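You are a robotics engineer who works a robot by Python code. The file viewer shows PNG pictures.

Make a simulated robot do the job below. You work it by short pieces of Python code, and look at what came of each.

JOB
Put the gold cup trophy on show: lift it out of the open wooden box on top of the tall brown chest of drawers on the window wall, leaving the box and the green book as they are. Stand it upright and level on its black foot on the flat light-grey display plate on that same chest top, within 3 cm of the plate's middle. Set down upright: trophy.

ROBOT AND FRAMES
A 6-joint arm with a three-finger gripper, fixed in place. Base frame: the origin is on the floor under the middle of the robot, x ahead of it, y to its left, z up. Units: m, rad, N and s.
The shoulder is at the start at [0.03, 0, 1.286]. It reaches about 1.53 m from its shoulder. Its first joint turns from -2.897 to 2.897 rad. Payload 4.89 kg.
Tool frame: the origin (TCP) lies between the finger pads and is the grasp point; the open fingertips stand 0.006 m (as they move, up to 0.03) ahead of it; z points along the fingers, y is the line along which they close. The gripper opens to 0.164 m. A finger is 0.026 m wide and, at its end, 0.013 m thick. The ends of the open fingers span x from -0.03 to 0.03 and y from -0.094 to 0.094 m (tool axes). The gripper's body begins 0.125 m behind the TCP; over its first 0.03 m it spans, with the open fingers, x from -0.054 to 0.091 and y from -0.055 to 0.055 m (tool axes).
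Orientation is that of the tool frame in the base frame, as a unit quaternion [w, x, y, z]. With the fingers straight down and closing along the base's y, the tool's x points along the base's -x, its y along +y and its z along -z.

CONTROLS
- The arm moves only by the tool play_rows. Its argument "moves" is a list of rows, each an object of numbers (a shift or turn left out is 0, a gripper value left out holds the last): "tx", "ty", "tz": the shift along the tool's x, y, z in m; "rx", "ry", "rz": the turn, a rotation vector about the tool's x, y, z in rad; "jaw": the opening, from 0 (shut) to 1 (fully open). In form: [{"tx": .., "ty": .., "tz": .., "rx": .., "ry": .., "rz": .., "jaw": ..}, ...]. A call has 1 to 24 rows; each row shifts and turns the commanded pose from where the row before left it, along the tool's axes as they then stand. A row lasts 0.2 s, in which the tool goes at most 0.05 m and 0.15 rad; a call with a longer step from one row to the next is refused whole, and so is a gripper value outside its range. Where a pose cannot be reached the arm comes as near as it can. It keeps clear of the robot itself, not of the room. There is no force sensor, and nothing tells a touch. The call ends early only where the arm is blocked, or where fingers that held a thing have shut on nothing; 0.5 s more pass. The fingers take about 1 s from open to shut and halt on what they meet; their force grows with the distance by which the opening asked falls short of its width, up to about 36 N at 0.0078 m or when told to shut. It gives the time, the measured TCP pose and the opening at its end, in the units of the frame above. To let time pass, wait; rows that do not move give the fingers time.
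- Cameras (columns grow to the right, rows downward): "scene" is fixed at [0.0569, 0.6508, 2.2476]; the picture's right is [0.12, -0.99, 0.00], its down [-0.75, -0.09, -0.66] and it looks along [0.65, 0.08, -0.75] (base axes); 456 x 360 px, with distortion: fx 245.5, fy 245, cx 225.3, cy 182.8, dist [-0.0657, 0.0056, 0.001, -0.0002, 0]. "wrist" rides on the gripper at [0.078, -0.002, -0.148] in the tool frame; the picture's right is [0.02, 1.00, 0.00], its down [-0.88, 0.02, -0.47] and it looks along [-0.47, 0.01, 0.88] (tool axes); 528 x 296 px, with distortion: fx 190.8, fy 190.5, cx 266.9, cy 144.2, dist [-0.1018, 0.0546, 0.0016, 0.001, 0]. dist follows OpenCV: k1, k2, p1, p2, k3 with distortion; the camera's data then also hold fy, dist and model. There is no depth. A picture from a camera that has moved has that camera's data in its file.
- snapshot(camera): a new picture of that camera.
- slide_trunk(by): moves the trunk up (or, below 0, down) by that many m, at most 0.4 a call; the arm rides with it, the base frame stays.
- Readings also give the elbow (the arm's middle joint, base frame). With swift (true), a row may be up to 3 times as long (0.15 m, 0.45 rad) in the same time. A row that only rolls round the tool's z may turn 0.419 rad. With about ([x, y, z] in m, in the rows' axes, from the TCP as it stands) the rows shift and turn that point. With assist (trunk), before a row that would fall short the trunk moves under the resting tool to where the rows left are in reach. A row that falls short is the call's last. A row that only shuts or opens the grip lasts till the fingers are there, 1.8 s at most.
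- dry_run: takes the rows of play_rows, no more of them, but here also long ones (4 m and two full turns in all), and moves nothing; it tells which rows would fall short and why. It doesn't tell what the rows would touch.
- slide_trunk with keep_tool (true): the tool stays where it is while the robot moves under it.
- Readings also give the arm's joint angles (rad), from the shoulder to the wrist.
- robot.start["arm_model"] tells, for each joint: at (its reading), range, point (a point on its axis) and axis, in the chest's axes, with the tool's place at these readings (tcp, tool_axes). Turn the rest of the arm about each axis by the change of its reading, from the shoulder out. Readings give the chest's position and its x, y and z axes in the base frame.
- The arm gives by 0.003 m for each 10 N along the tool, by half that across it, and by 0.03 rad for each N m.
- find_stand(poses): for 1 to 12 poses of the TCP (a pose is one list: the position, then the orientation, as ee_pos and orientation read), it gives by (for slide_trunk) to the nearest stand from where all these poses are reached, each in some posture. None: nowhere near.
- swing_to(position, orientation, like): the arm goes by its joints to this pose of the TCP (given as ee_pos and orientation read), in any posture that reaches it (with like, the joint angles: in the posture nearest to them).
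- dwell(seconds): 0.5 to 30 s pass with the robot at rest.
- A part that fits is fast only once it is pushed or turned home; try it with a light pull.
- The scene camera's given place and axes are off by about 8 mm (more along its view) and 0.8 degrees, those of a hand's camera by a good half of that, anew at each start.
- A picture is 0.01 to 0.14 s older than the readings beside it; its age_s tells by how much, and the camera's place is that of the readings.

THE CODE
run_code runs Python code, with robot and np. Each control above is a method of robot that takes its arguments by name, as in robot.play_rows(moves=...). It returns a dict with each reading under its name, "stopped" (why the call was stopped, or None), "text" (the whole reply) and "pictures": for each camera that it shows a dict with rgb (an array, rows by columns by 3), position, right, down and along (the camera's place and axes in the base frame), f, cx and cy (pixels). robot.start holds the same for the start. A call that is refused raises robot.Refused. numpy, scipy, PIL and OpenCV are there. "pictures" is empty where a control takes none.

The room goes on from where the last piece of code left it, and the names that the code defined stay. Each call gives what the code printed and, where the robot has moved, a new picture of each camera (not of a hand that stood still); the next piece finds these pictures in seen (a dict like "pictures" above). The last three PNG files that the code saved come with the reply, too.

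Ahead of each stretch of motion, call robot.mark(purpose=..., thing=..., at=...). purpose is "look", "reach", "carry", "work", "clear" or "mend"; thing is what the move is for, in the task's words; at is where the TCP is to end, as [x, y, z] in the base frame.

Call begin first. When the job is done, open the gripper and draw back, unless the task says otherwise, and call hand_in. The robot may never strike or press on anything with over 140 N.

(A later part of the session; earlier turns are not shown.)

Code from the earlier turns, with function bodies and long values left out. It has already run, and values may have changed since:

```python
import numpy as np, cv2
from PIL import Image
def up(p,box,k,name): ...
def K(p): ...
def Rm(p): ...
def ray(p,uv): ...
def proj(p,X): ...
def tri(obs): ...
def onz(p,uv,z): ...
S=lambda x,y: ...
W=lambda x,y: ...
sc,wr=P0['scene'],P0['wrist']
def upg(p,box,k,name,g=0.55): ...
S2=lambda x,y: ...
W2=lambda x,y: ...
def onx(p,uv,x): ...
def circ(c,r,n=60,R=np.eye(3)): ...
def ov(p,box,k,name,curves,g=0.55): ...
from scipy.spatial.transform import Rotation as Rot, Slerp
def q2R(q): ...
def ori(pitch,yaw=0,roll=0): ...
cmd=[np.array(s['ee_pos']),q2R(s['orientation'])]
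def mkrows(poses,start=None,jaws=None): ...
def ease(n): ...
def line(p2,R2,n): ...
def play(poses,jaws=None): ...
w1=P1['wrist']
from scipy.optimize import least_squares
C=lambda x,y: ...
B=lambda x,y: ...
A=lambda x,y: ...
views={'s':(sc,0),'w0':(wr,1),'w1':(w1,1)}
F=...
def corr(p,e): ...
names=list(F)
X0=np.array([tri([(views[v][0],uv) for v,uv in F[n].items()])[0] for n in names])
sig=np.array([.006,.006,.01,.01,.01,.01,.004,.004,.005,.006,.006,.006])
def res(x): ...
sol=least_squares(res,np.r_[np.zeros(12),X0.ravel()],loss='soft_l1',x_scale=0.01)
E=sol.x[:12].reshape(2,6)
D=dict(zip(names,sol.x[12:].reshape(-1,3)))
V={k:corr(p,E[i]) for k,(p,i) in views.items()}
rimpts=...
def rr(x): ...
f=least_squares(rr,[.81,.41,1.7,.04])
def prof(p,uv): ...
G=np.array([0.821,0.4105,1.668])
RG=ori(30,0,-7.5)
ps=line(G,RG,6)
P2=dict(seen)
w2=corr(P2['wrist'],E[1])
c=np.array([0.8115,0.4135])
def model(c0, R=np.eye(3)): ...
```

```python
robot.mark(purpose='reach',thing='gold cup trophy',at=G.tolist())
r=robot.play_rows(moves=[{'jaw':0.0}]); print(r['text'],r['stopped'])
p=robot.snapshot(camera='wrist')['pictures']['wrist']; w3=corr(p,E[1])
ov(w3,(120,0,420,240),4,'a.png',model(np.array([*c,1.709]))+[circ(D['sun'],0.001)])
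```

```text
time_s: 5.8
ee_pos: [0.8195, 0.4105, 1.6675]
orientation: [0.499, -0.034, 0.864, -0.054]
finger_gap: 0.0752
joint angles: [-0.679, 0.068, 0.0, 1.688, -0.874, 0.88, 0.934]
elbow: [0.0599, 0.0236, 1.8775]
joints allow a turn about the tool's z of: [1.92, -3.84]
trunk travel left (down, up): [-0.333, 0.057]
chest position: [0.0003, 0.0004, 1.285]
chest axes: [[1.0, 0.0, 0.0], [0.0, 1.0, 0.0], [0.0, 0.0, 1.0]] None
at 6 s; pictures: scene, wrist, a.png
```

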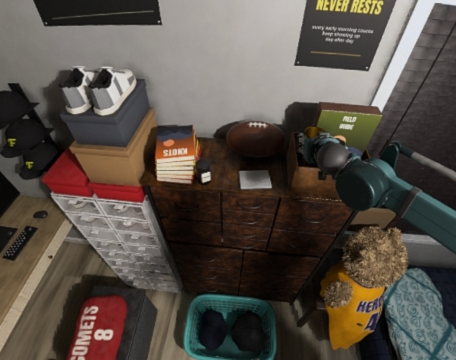

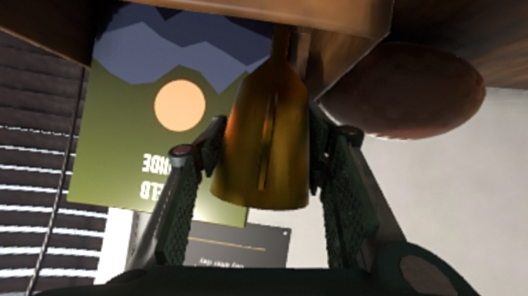

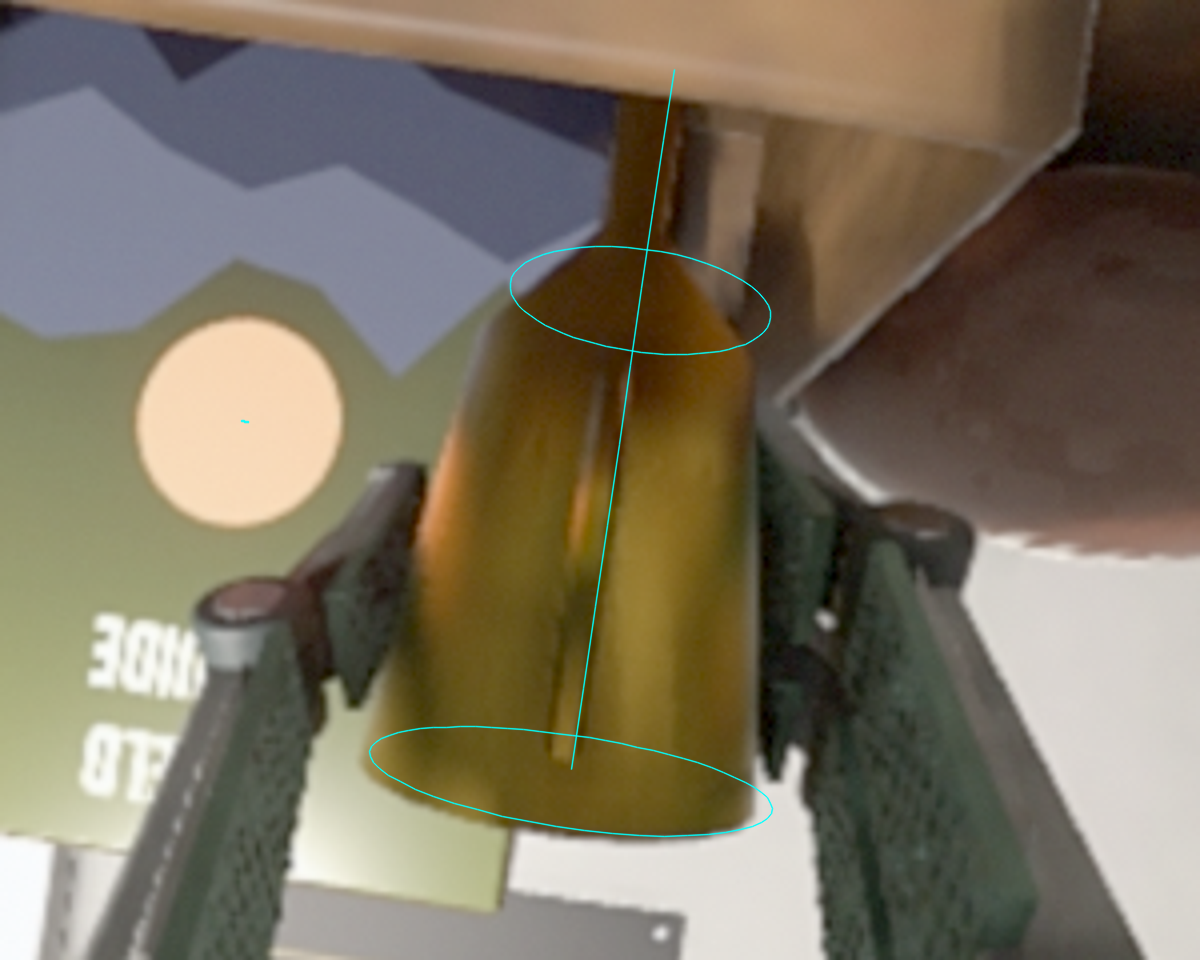

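```python
P3=dict(seen)
PL=np.array([0.795,0.612,1.668])
robot.mark(purpose='carry',thing='gold cup trophy',at=PL.tolist())
r=play(line(G+[-0.005,0,0.175],RG,8))
p=robot.snapshot(camera='wrist')['pictures']['wrist']; w4=corr(p,E[1])
ov(w4,(120,0,420,240),4,'a.png',model(np.array([*c,1.709])+[-0.005,0,0.175]))
p=robot.snapshot(camera='scene')['pictures']['scene']
upg(p,(220,50,400,220),6,'b.png',0.7)
```

```text
time_s: 7.8
ee_pos: [0.8148, 0.4095, 1.845]
orientation: [0.498, -0.034, 0.865, -0.055]
finger_gap: 0.0752
joint angles: [-0.681, 0.075, 0.0, 1.36, -0.873, 0.885, 0.932]
elbow: [0.0662, 0.0284, 1.8736]
joints allow a turn about the tool's z of: [1.92, -3.84]
trunk travel left (down, up): [-0.333, 0.057]
chest position: [0.0004, 0.0005, 1.2851]
chest axes: [[1.0, 0.0, -0.0001], [0.0, 1.0, -0.0001], [0.0001, 0.0001, 1.0]]
stopped None err [-0.0012 -0.001   0.002 ] [0.0016 0.0027 0.0037]
at 8 s; pictures: scene, wrist, a.png, b.png
```

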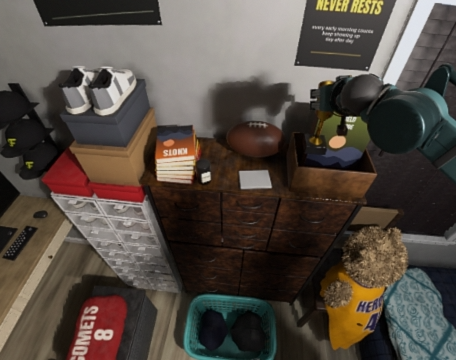

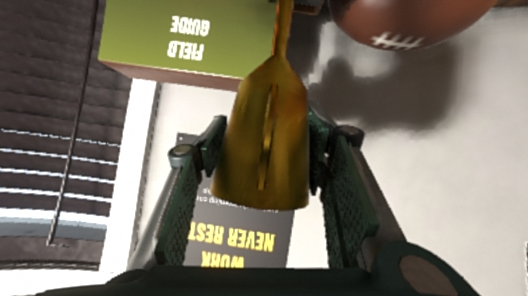

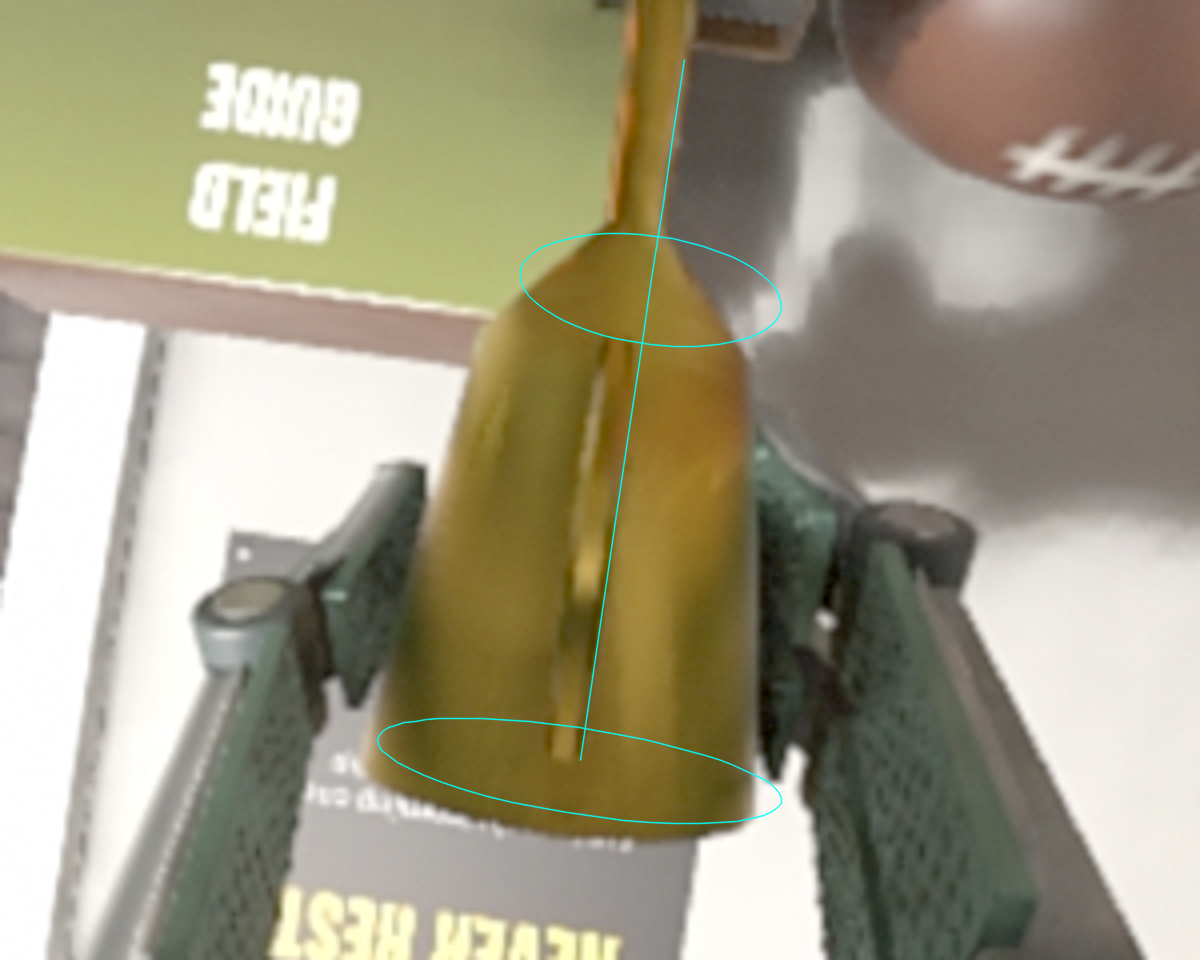

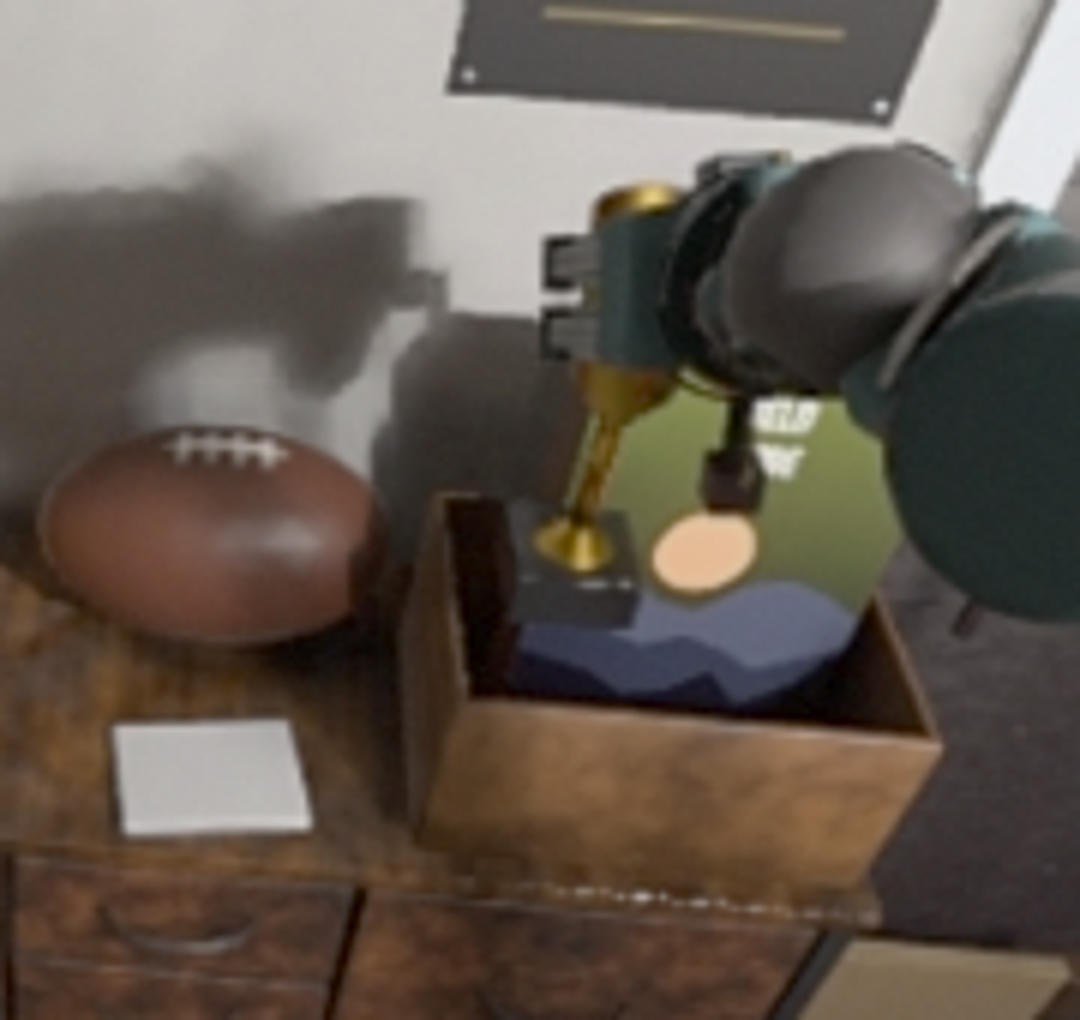

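```python
P4=dict(seen); s4=corr(P4['scene'],E[0])
S3=lambda x,y:(220+x/6-.5,50+y/6-.5)
for q in [(515,620),(633,627),(518,578),(640,586)]: print(onx(s4,S3(*q),0.771))
print('stem',onx(s4,S3(582,520),0.8065),onx(s4,S3(613,425),0.8065))
def foot(c0,yaw=0,h=0.03,a=0.036):
    R=Rot.from_euler('z',yaw,degrees=True); sq=R.apply(np.array([[-a,-a,0],[-a,a,0],[a,a,0],[a,-a,0],[-a,-a,0]]))
    return [sq+c0,sq+c0+[0,0,h],np.array([c0,np.array(c0)+[0,0,.244]]),circ(np.array(c0)+[0,0,.244],.0425)]
ov(s4,(280,70,370,180),10,'a.png',foot(np.array([0.807,0.411,1.465+0.1775])))
PL=np.array([0.796,0.614,1.668]); RP=ori(30,9,-7.5)
def bez(Ps,R2,n):
    sl=Slerp([0,1],Rot.concatenate([cmd[1],R2])); Ps=np.array([cmd[0],*Ps]); t=np.linspace(0,1,400)[:,None]
    X=(1-t)**3*Ps[0]+3*t*(1-t)**2*Ps[1]+3*t*t*(1-t)*Ps[2]+t**3*Ps[3]
    L=np.r_[0,np.cumsum(np.linalg.norm(np.diff(X,axis=0),axis=1))]; L/=L[-1]
    return [(np.array([np.interp(u,L,X[:,k]) for k in range(3)]),sl(min(1,u*1.3))) for u in ease(n)]
ps=bez([[0.797,0.61,1.85],[0.796,0.614,1.85],PL+[0,0,0.012]],RP,12)
for p_,_ in ps: print(p_.round(3),'foot edge y',round(p_[1]-0.04,3),'foot z',round(p_[2]-0.203,3))
print(robot.dry_run(moves=mkrows(ps))['text'])
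```

```text
[0.771  0.4412 1.6436]
[0.771  0.3696 1.6462]
[0.771  0.4472 1.6765]
[0.771  0.3749 1.6784]
stem [0.8065 0.4099 1.6969] [0.8065 0.4102 1.7651]
[0.814 0.428 1.844] foot edge y 0.388 foot z 1.641
[0.812 0.451 1.844] foot edge y 0.411 foot z 1.641
[0.81  0.478 1.845] foot edge y 0.438 foot z 1.642
[0.807 0.509 1.845] foot edge y 0.469 foot z 1.642
[0.803 0.543 1.843] foot edge y 0.503 foot z 1.64
[0.8   0.576 1.835] foot edge y 0.536 foot z 1.632
[0.797 0.601 1.811] foot edge y 0.561 foot z 1.608
[0.796 0.61  1.779] foot edge y 0.57 foot z 1.576
[0.796 0.613 1.748] foot edge y 0.573 foot z 1.545
[0.796 0.614 1.72 ] foot edge y 0.574 foot z 1.517
[0.796 0.614 1.697] foot edge y 0.574 foot z 1.494
[0.796 0.614 1.68 ] foot edge y 0.574 foot z 1.477
every row is in reach
at 8 s; pictures: scene, wrist, a.png
```

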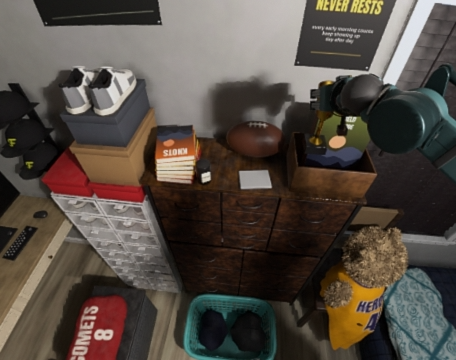

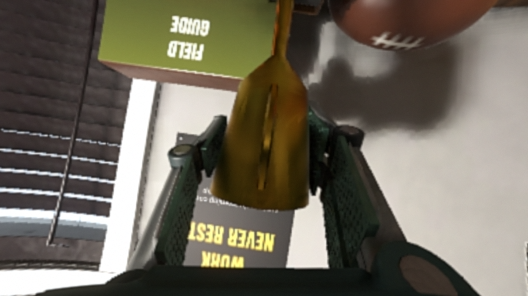

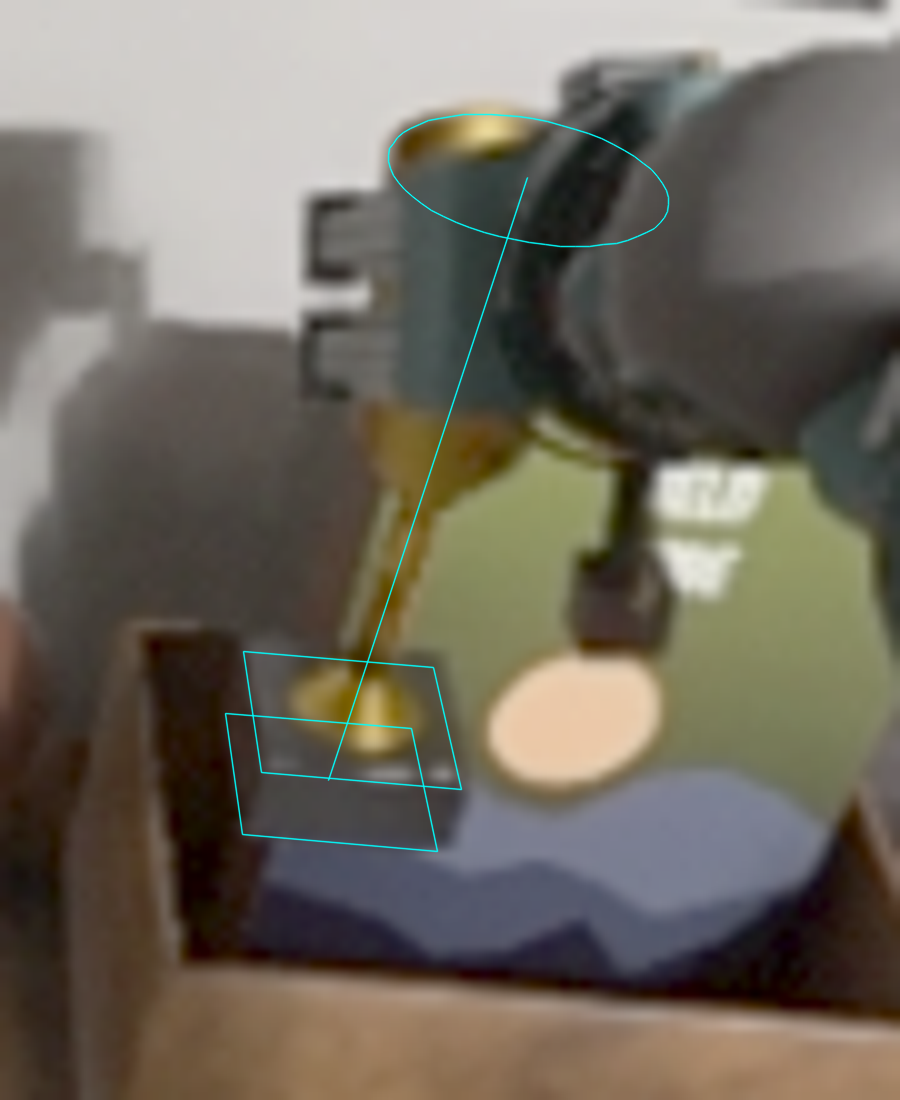

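```python
PL=np.array([0.796,0.616,1.667])
ps=bez([[0.797,0.61,1.85],[0.796,0.616,1.85],PL+[0,0,0.013]],RP,12)
robot.mark(purpose='carry',thing='gold cup trophy',at=PL.tolist())
r=play(ps)
s5=corr(robot.snapshot(camera='scene')['pictures']['scene'],E[0])
fc=np.array(r['ee_pos'])+[-0.008,0,-0.2025]
ov(s5,(225,110,295,200),12,'a.png',foot(fc,9))
ov(s5,(225,110,295,200),12,'b.png',[],0.8)
```

```text
time_s: 10.6
ee_pos: [0.7964, 0.6148, 1.6799]
orientation: [0.5, -0.099, 0.86, -0.017]
finger_gap: 0.0752
joint angles: [-0.862, 0.232, 0.0, 1.634, -0.885, 0.906, 0.955]
elbow: [0.1181, 0.1, 1.8628]
joints allow a turn about the tool's z of: [1.92, -3.84]
trunk travel left (down, up): [-0.333, 0.057]
chest position: [0.0004, 0.0006, 1.2851]
chest axes: [[1.0, 0.0, -0.0001], [0.0, 1.0, -0.0001], [0.0001, 0.0001, 1.0]]
stopped None err [ 0.0004 -0.0012 -0.0001] [ 0.0016  0.0042 -0.0024]
at 11 s; pictures: scene, wrist, a.png, b.png
```

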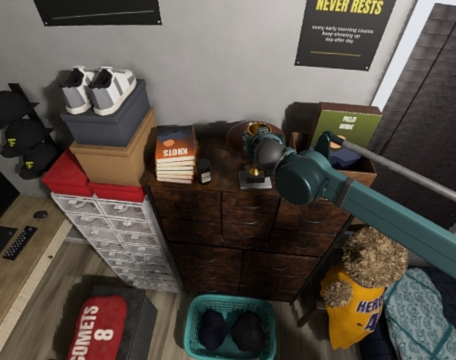

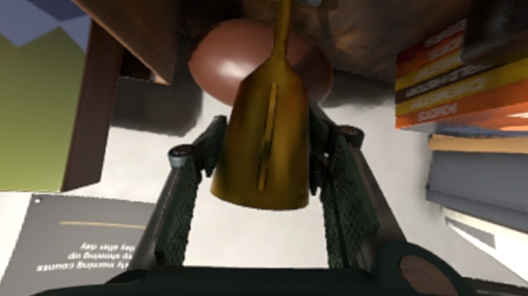

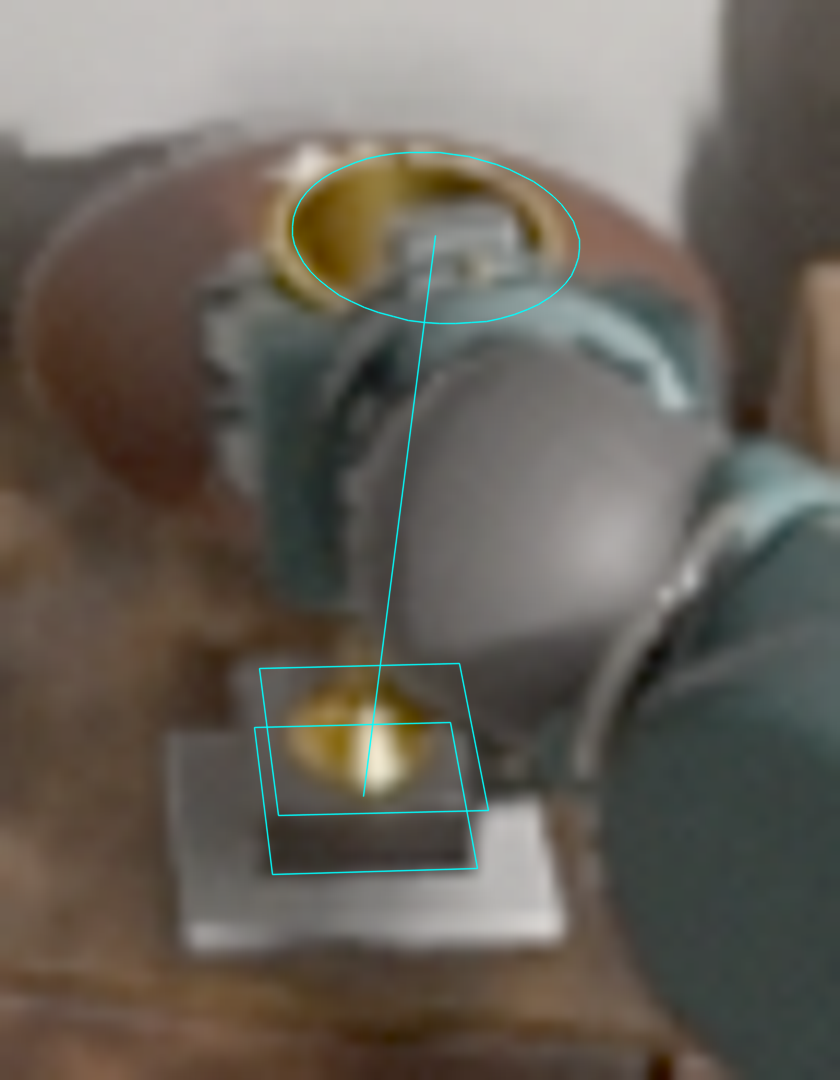

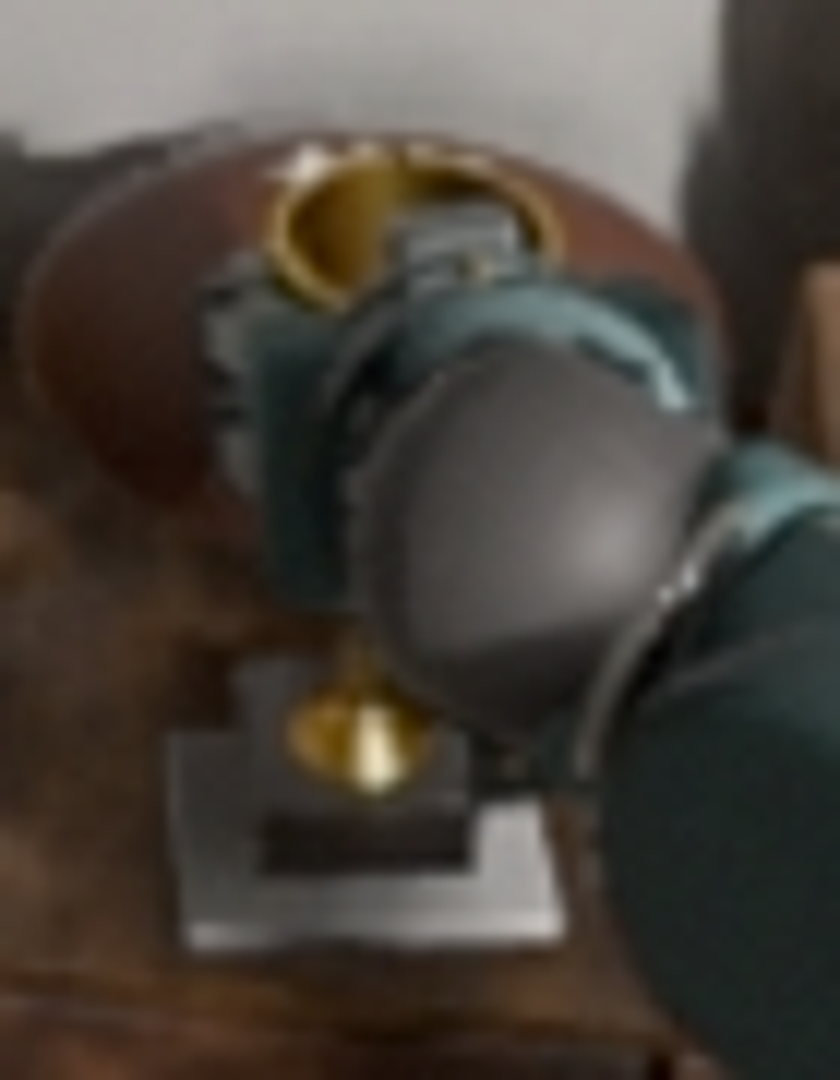

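```python
P5=dict(seen)
g=w1['rgb'].astype(float).mean(2)
for col in (342,350,365,385,400): print(col,g[8:34,col].round().astype(int))
print(onx(V['w1'],B(468,222),0.7469),onx(V['w1'],B(1080,135),0.7254))
g=sc['rgb'].astype(float).mean(2)
for col in (245,255,265): print(col,g[167:193,col].round().astype(int))
g=s5['rgb'].astype(float).mean(2)
for col in (243,250,255,265): print(col,g[167:193,col].round().astype(int))
a=np.clip((w1['rgb'][0:80,320:425].astype(float)-170)*3.5,0,255).astype(np.uint8)
Image.fromarray(a).resize((1050,800),Image.BICUBIC).save('a.png')
```

```text
342 [ 69  70  69  68  68  67  66  62  57  54  52  48  48  82 151 190 210 217
 211 202 197 197 197 197 197 197]
350 [ 69  68  69  66  63  61  57  56  53  51  45  43  97 181 213 225 222 213
 201 197 198 198 197 197 196 196]
365 [ 60  62  62  64  66  64  62  59  58  61  93 144 194 215 219 211 198 194
 194 195 195 194 193 194 194 194]
385 [ 62  64  65  65  63  63  61  73 122 171 205 221 220 210 200 197 196 196
 195 195 194 194 194 193 193 192]
400 [ 61  58  56  53  47  53 104 163 193 209 214 211 201 198 197 196 196 195
 194 192 193 193 192 191 192 191]
[0.7469 0.5396 1.4768] [0.7254 0.6662 1.4742]
245 [ 38  37  33  70 157 160 155 155 154 154 155 156 155 156 157 157 157 156
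 157 162 169 145  69  41  49  52]
255 [ 40  37  43  98 158 157 155 155 157 155 156 156 157 158 158 158 158 159
 160 170 165 110  60  49  52  55]
265 [ 46  45  59 132 156 156 155 156 158 159 158 159 161 160 161 160 161 162
 164 178 165  93  42  37  40  42]
243 [12 11 11 16 33 32 31 30 30 30 30 30 33 33 37 42 49 51 53 59 89 83 43 27
 31 35]
250 [32 37 52 62 70 70 50 36 34 34 29 18 13 13 12 16 38 53 53 55 49 32 23 22
 20 18]
255 [ 32  48 111 134 158 166 166 153  93  38  31  23  19  17  15  26  62  70
  70  77  72  40  21  20  21  20]
265 [ 20  17  19  19  12  10  17  17  14  26  77 116 126 133 134 137 139 135
 133 144 141  80  33  27  30  33]
at 11 s; pictures: a.png
```

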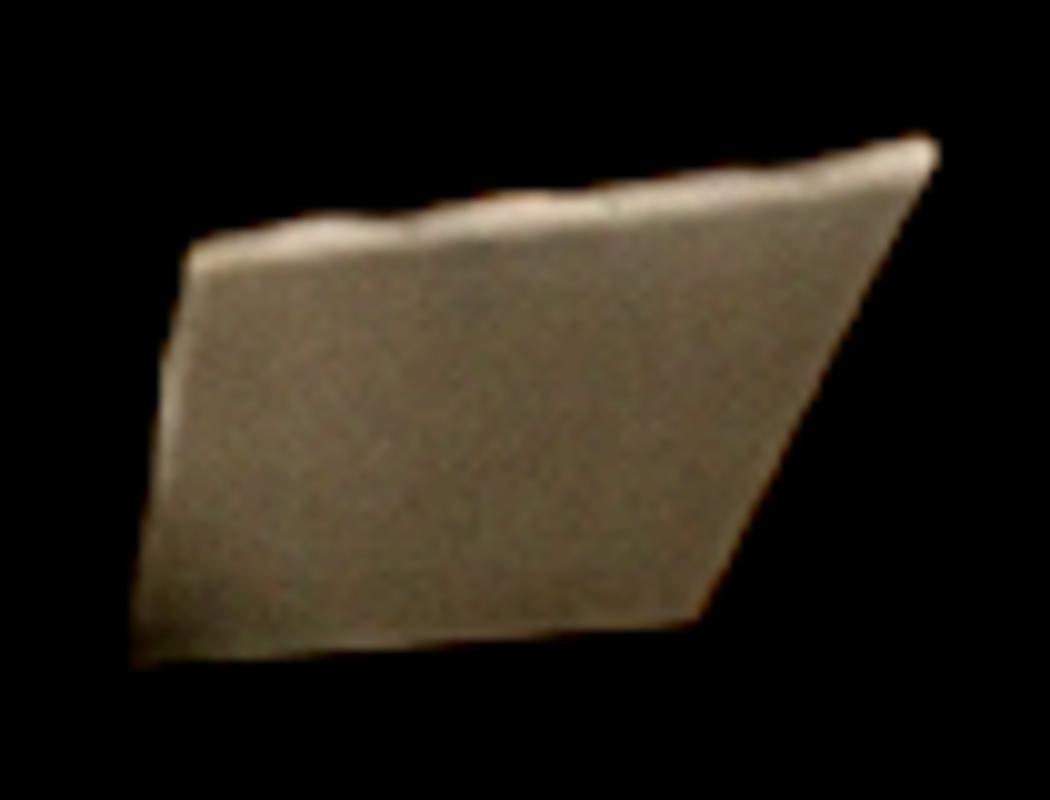

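```python
from scipy.ndimage import map_coordinates
def edgepts(p,a,b,n=12):
    g=(p['rgb'].astype(float).mean(2)/255)**1.5; a=np.array(a);b=np.array(b); d=(b-a)/np.linalg.norm(b-a); nn=np.array([-d[1],d[0]]); out=[]
    for u in np.linspace(.15,.85,n):
        t=np.linspace(-3,3,61); q=a+(b-a)*u+t[:,None]*nn; v=map_coordinates(g,[q[:,1],q[:,0]],order=1)
        m=(v[:6].mean()+v[-6:].mean())/2; i=np.argmin(abs(v-m)); out.append(q[i])
    return np.array(out)
cs={'s':[F[k]['s'] for k in ('pFarL','pFarR','pNearRb','pNearLb')],'w1':[F[k]['w1'] for k in ('pFarL','pFarR','pNearRb','pNearLb')]}
EP={v:[edgepts(views[v][0],q[i],q[(i+1)%4]) for i in range(4)] for v,q in cs.items()}
def pl_res(y,Vv):
    cx,cy,zt,th,a,b,yaw=y; R=Rot.from_euler('z',yaw)
    Q=R.apply([[a,b,0],[a,-b,0],[-a,-b,0],[-a,b,0]])+[cx,cy,zt]; o=[]
    for v in EP:
        for i in range(4):
            e=np.array([Q[i],Q[(i+1)%4]]); nrm=e.mean(0)-[cx,cy,zt]
            if np.dot(nrm,Vv[v]['position']-e.mean(0))>0: e=e-[0,0,th]
            n=np.cross(*(e-Vv[v]['position'])); n/=np.linalg.norm(n)
            o+= [np.dot(ray(Vv[v],uv)[1],n)*Vv[v]['f']/0.6 for uv in EP[v][i]]
    o.append((th-0.015)/0.002)
    return np.array(o)
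names=[n for n in F if not n.startswith('p')]
W3=lambda x,y:(120+x/4-.5,y/4-.5)
views['w2']=(P2['wrist'],1); views['w4']=(P4['wrist'],1)
F['sun']['w2']=W3(242,421);F['m2']['w2']=W3(92,86);F['m3']['w2']=W3(399,379);F['m5']['w2']=W3(347,163);F['m4']['w2']=W3(186,81)
F['GUIDE']['w4']=W3(280,104);F['FIELD']['w4']=W3(263,203)
def res2(x):
    E=x[:12].reshape(2,6); X=x[19:].reshape(-1,3); Vv={k:corr(p,E[i]) for k,(p,i) in views.items()}
    o=[x[:12]/sig,pl_res(x[12:19],Vv)]
    for n,Xi in zip(names,X):
        for v,uv in F[n].items(): o.append((proj(Vv[v],Xi)[0]-uv)/0.5)
    Dd=dict(zip(names,X))
    o.append(np.array([(x[14]-x[15]-Dd['FRbot'][2])/2,Dd['FRtop'][2]-Dd['FLtop'][2],*(Dd['FRtop'][:2]-Dd['FRbot'][:2])])/0.001)
    return np.concatenate(o)
sol2=least_squares(res2,np.r_[E.ravel(),[.786,.615,1.467,.015,.05,.066,.157],np.array([D[n] for n in names]).ravel()],loss='soft_l1',x_scale=0.01,max_nfev=25)
print(sol2.x[:12].round(4),sol2.x[12:19].round(4),sol2.cost)
D2=dict(zip(names,sol2.x[19:].reshape(-1,3))); print({k:v.round(4) for k,v in D2.items()})
E2=sol2.x[:12].reshape(2,6)
s5b=corr(P5['scene'],E2[0]); print('foot bottom',onx(s5b,(255,182.4),0.7964-0.008-0.0365))
```

```text
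[-0.0013  0.0005  0.0092 -0.0075  0.0009  0.0013  0.0056  0.0006 -0.0063
  0.0045 -0.0019  0.0013] [0.7845 0.616  1.4733 0.0134 0.0467 0.063  0.1663] 14.49871052426811
{'sun': array([0.8699, 0.3076, 1.6371]), 'FRtop': array([0.7424, 0.1711, 1.5992]), 'FRbot': array([0.7424, 0.1704, 1.4603]), 'FLtop': array([0.7408, 0.472 , 1.5993]), 'GUIDE': array([0.8671, 0.2981, 1.7114]), 'FIELD': array([0.8681, 0.2984, 1.7436]), 'bookTL': array([0.8733, 0.4066, 1.7678]), 'm1': array([0.8707, 0.2428, 1.5035]), 'm2': array([0.868 , 0.2426, 1.5407]), 'm3': array([0.8668, 0.3537, 1.6183]), 'm4': array([0.8695, 0.2698, 1.5333]), 'm5': array([0.8683, 0.3253, 1.5535])}
foot bottom [0.7519 0.6136 1.48  ]
at 11 s; pictures: none, as the robot has not moved
```

```python
PL=np.array([0.794,0.616,1.671])
robot.mark(purpose='carry',thing='gold cup trophy',at=PL.tolist())
r=play(line(PL,RP,3))
pw=robot.snapshot(camera='wrist')['pictures']['wrist']; p6=robot.snapshot(camera='scene')['pictures']['scene']
def side(ps_,box,k,name,g=.6):
    ims=[np.array(Image.fromarray((255*(p['rgb']/255.)**g).astype(np.uint8)).crop(box).resize(((box[2]-box[0])*k,(box[3]-box[1])*k),Image.BICUBIC)) for p in ps_]
    Image.fromarray(np.hstack(ims)).save(name)
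side([P5['wrist'],pw],(190,0,340,220),4,'a.png'); side([P5['scene'],p6],(230,115,285,195),11,'b.png')
g=p6['rgb'].astype(float).mean(2)
for col in (243,250,255,265): print(col,g[167:193,col].round().astype(int))
```

```text
time_s: 11.6
ee_pos: [0.7939, 0.6168, 1.6706]
orientation: [0.5, -0.099, 0.86, -0.017]
finger_gap: 0.0752
joint angles: [-0.864, 0.232, 0.0, 1.649, -0.887, 0.908, 0.956]
elbow: [0.1186, 0.1019, 1.8631]
joints allow a turn about the tool's z of: [1.92, -3.84]
trunk travel left (down, up): [-0.333, 0.057]
chest position: [0.0004, 0.0005, 1.285]
chest axes: [[1.0, 0.0, -0.0001], [0.0, 1.0, -0.0001], [0.0001, 0.0001, 1.0]]
stopped None err [-0.0001  0.0008 -0.0004] [ 0.0016  0.0042 -0.0024]
243 [13 13 14 20 37 37 36 35 34 34 32 30 30 32 34 33 35 37 37 44 84 99 47 23
 27 34]
250 [24 25 22 25 52 61 61 57 46 33 32 32 33 18 13 12 11 27 62 86 77 50 26 21
 18 18]
255 [ 36  27  15  37 122 182 183 184 190 185 101  40  40  26  21  19  19  35
  67  83  99  58  24  20  20  22]
265 [ 34  23  22  21  18  18  23  20  11  13  12  18  70 136 147 143 142 140
 141 150 136  75  31  28  31  33]
at 12 s; pictures: scene, wrist, a.png, b.png
```

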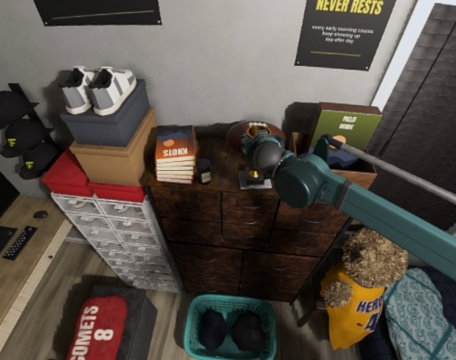

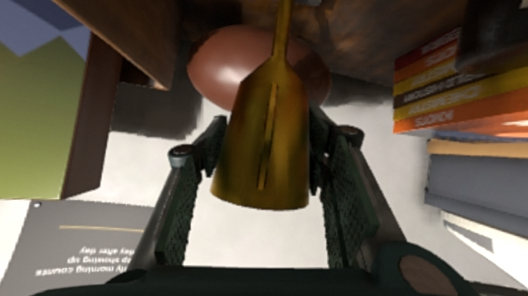

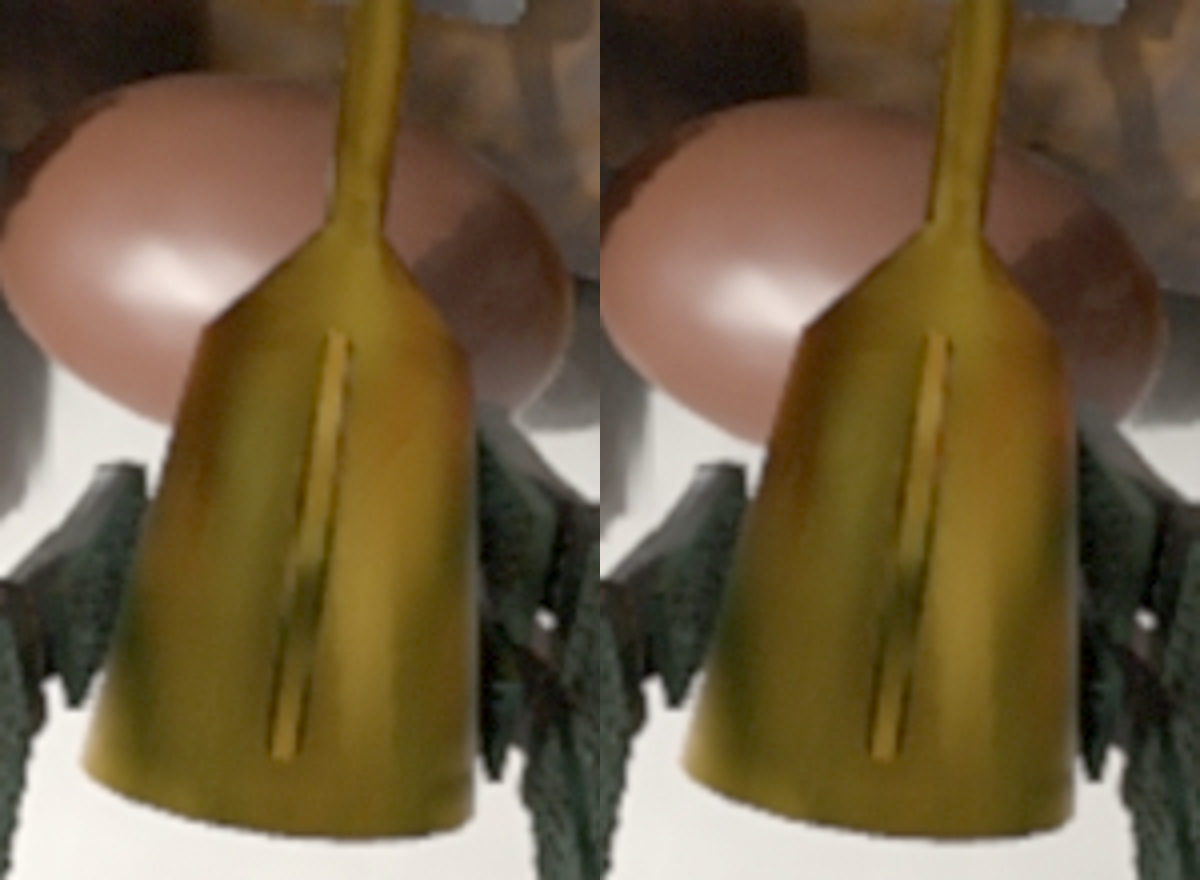

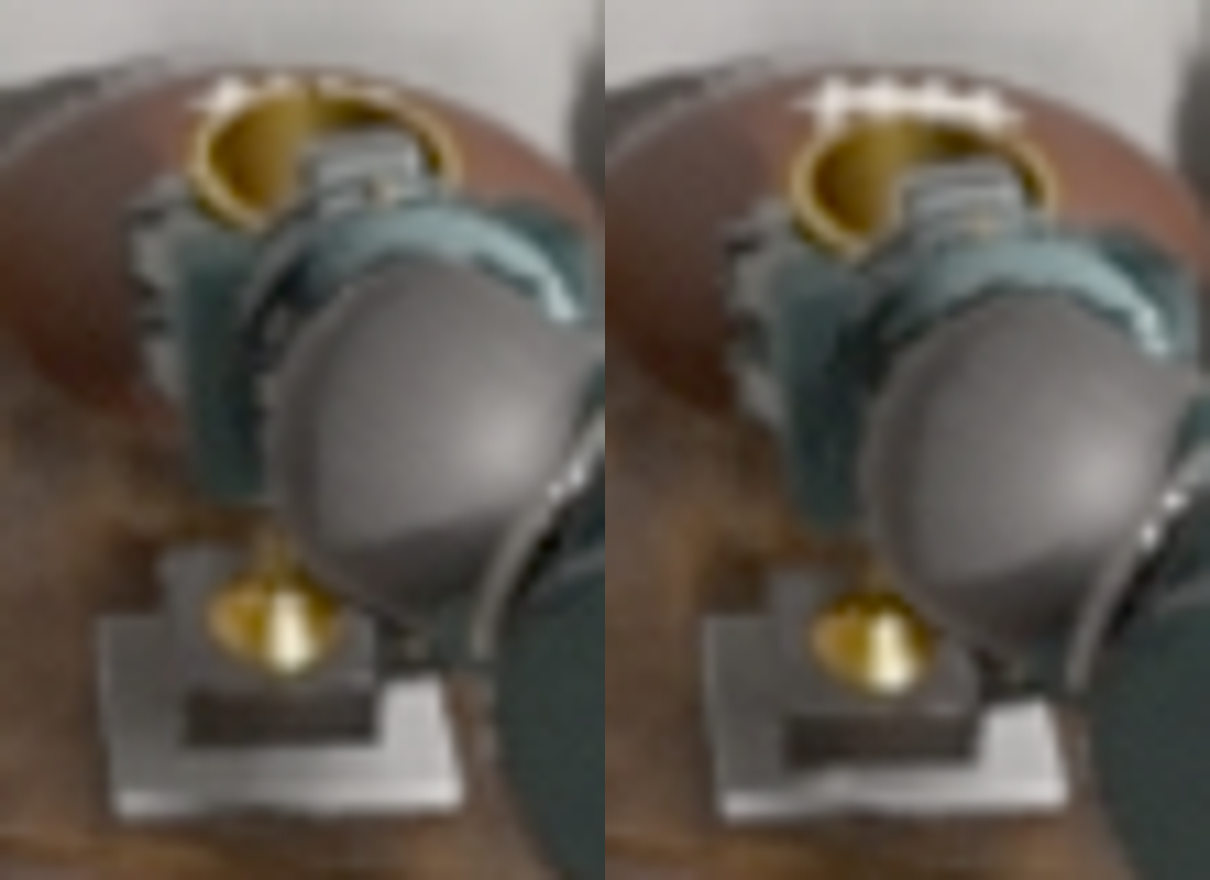

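```python
P6=dict(seen)
PL=np.array([0.7945,0.616,1.668])
robot.mark(purpose='carry',thing='gold cup trophy',at=PL.tolist())
r=play(line(PL,RP,1))
pw=robot.snapshot(camera='wrist')['pictures']['wrist']; p7=robot.snapshot(camera='scene')['pictures']['scene']
side([P6['wrist'],pw],(190,0,340,220),4,'a.png'); side([P6['scene'],p7],(230,115,285,195),11,'b.png')
g=p7['rgb'].astype(float).mean(2)
for col in (243,250,255,265): print(col,g[167:193,col].round().astype(int))
```

```text
time_s: 12.0
ee_pos: [0.7941, 0.6154, 1.6717]
orientation: [0.502, -0.099, 0.859, -0.015]
finger_gap: 0.0752
joint angles: [-0.864, 0.23, 0.0, 1.655, -0.888, 0.904, 0.962]
elbow: [0.119, 0.1023, 1.8623]
joints allow a turn about the tool's z of: [1.92, -3.84]
trunk travel left (down, up): [-0.333, 0.057]
chest position: [0.0001, 0.0001, 1.2852]
chest axes: [[1.0, 0.0, 0.0002], [0.0, 1.0, 0.0003], [-0.0002, -0.0003, 1.0]]
stopped None err [-0.0004 -0.0006  0.0037] [ 0.0054  0.0002 -0.0001]
243 [13 13 15 18 37 39 37 37 36 34 33 33 32 34 35 35 39 36 37 47 82 90 42 22
 26 32]
250 [25 26 24 25 50 64 66 62 51 37 30 32 37 19 15 15 13 19 53 84 79 50 28 22
 19 17]
255 [ 31  23  16  36 119 184 186 185 191 187 100  38  45  27  21  19  17  35
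  80 103 104  68  28  19  20  21]
265 [ 46  29  23  22  21  20  23  22  14  13  14   7  43 127 148 144 142 141
 140 150 137  75  32  27  32  33]
at 12 s; pictures: scene, wrist, a.png, b.png
```

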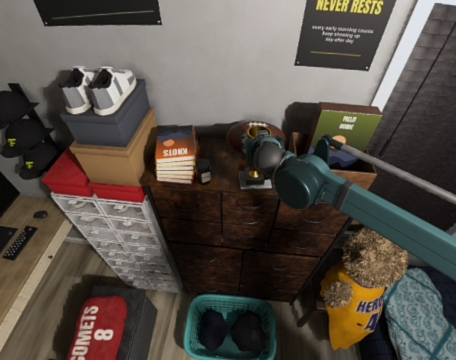

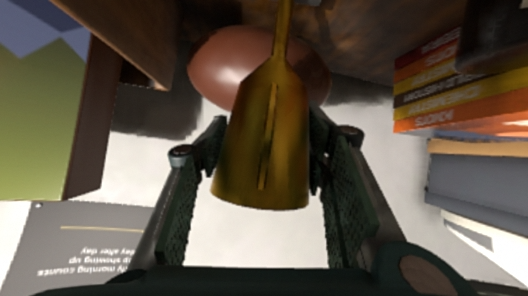

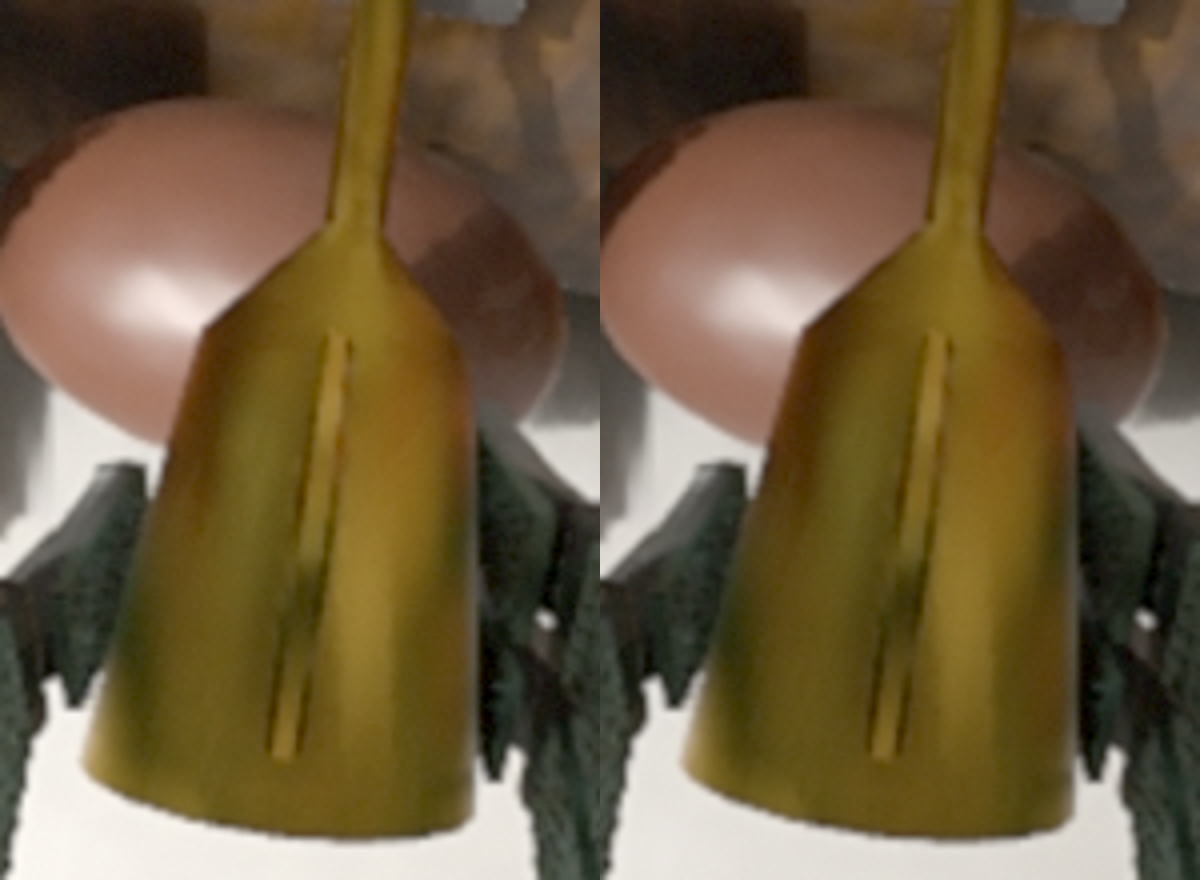

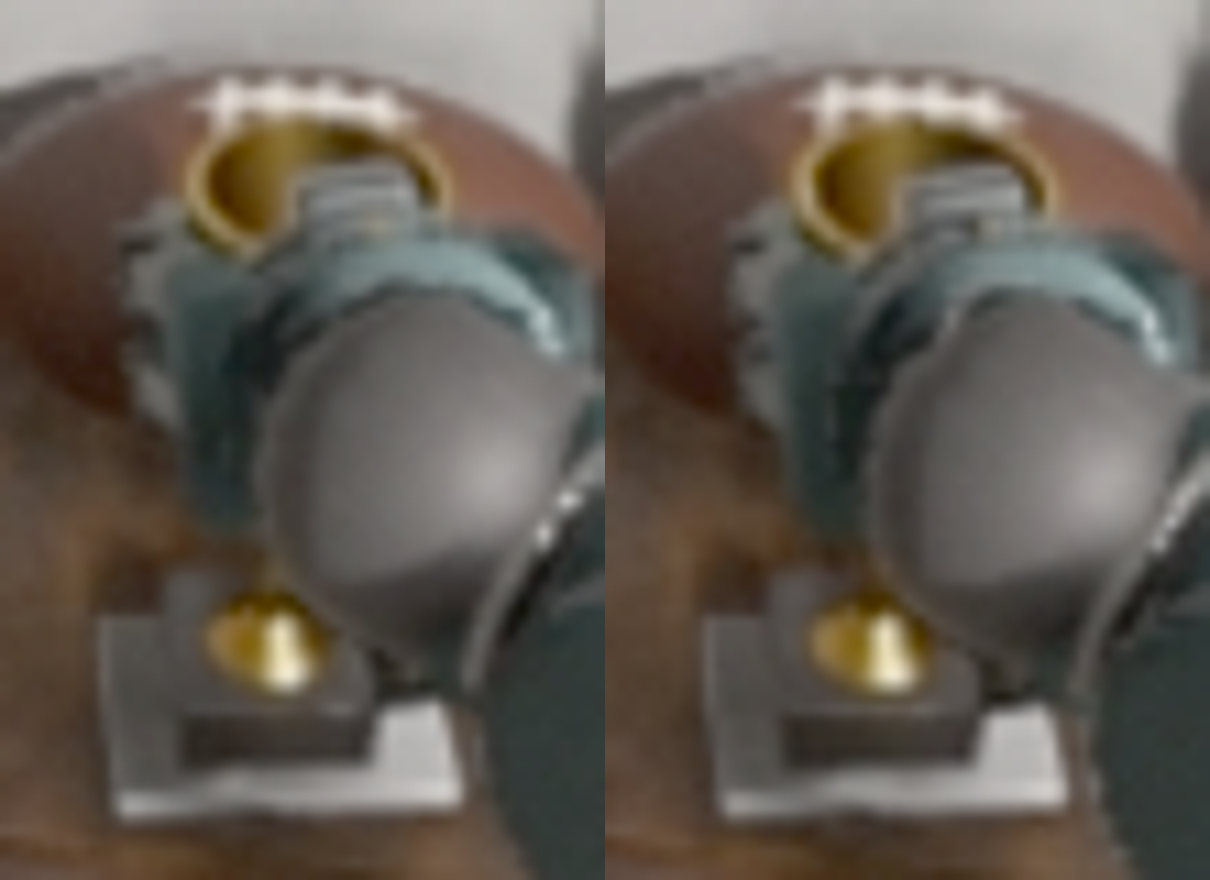

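```python
zt=RP.apply([0,0,1]); END=np.array([0.62,0.50,1.77]); RE=ori(55,9,0)
ps=bez([PL-0.13*zt,PL-0.19*zt,END],RE,9)
for p_,R_ in ps:
    tips=[p_+R_.apply([x,y,z]) for x,y in [(-.03,.07),(.03,.07),(-.013,-.07),(.013,-.07)] for z in (0.02,-0.04)]
    print(p_.round(3),round(min(np.linalg.norm(t[:2]-[0.786,0.617]) for t in tips),3))
d=robot.dry_run(moves=mkrows(ps)); print(d['text'])
ok='every row is in reach' in d['text'] and all(min(np.linalg.norm((p_+R_.apply([x,y,z]))[:2]-[0.786,0.617]) for x,y in [(-.03,.07),(.03,.07),(-.013,-.07),(.013,-.07)] for z in (0.02,0,-0.04))>0.058 for p_,R_ in ps)
if ok:
    robot.mark(purpose='clear',thing='gold cup trophy',at=END.tolist())
    r=play([(cmd[0],cmd[1])]+ps,jaws=[0.9]+[1.0]*len(ps))
```

```text
[0.778 0.615 1.677] 0.065
[0.755 0.613 1.691] 0.07
[0.727 0.609 1.706] 0.077
[0.697 0.604 1.724] 0.09
[0.667 0.592 1.741] 0.107
[0.643 0.571 1.755] 0.122
[0.629 0.544 1.764] 0.133
[0.623 0.519 1.768] 0.141
[0.62 0.5  1.77] 0.148
every row is in reach
time_s: 15.3
ee_pos: [0.6205, 0.4994, 1.7689]
orientation: [0.3, -0.074, 0.951, 0.025]
finger_gap: 0.164
joint angles: [-0.843, 0.002, 0.0, 1.325, -0.415, 1.108, 0.785]
elbow: [0.0315, 0.0028, 1.879]
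joints allow a turn about the tool's z of: [2.094, -3.665]
trunk travel left (down, up): [-0.333, 0.057]
chest position: [0.0004, 0.0007, 1.285]
chest axes: [[1.0, 0.0, -0.0001], [0.0, 1.0, -0.0002], [0.0001, 0.0002, 1.0]]
stopped None err [ 0.0005 -0.0006 -0.0011] [ 0.0032 -0.     -0.0008]
at 15 s; pictures: scene, wrist
```

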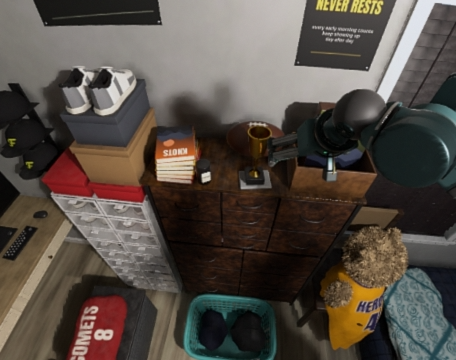

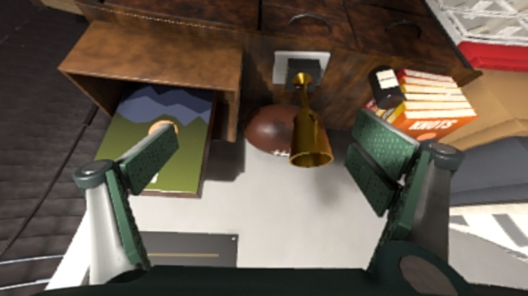

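```python
wf=corr(seen['wrist'],E2[1]); sf=corr(seen['scene'],E2[0])
pc=sol2.x[12:15]
ov(wf,(255,35,355,175),8,'a.png',foot(pc,9.5,0.033),0.7)
ov(sf,(225,110,295,200),11,'b.png',foot(pc,9.5,0.033),0.7)
ov(wf,(40,10,260,210),5,'c.png',[circ(v,0.003) for v in D2.values()],0.7)
```

```text
at 15 s; pictures: a.png, b.png, c.png
```

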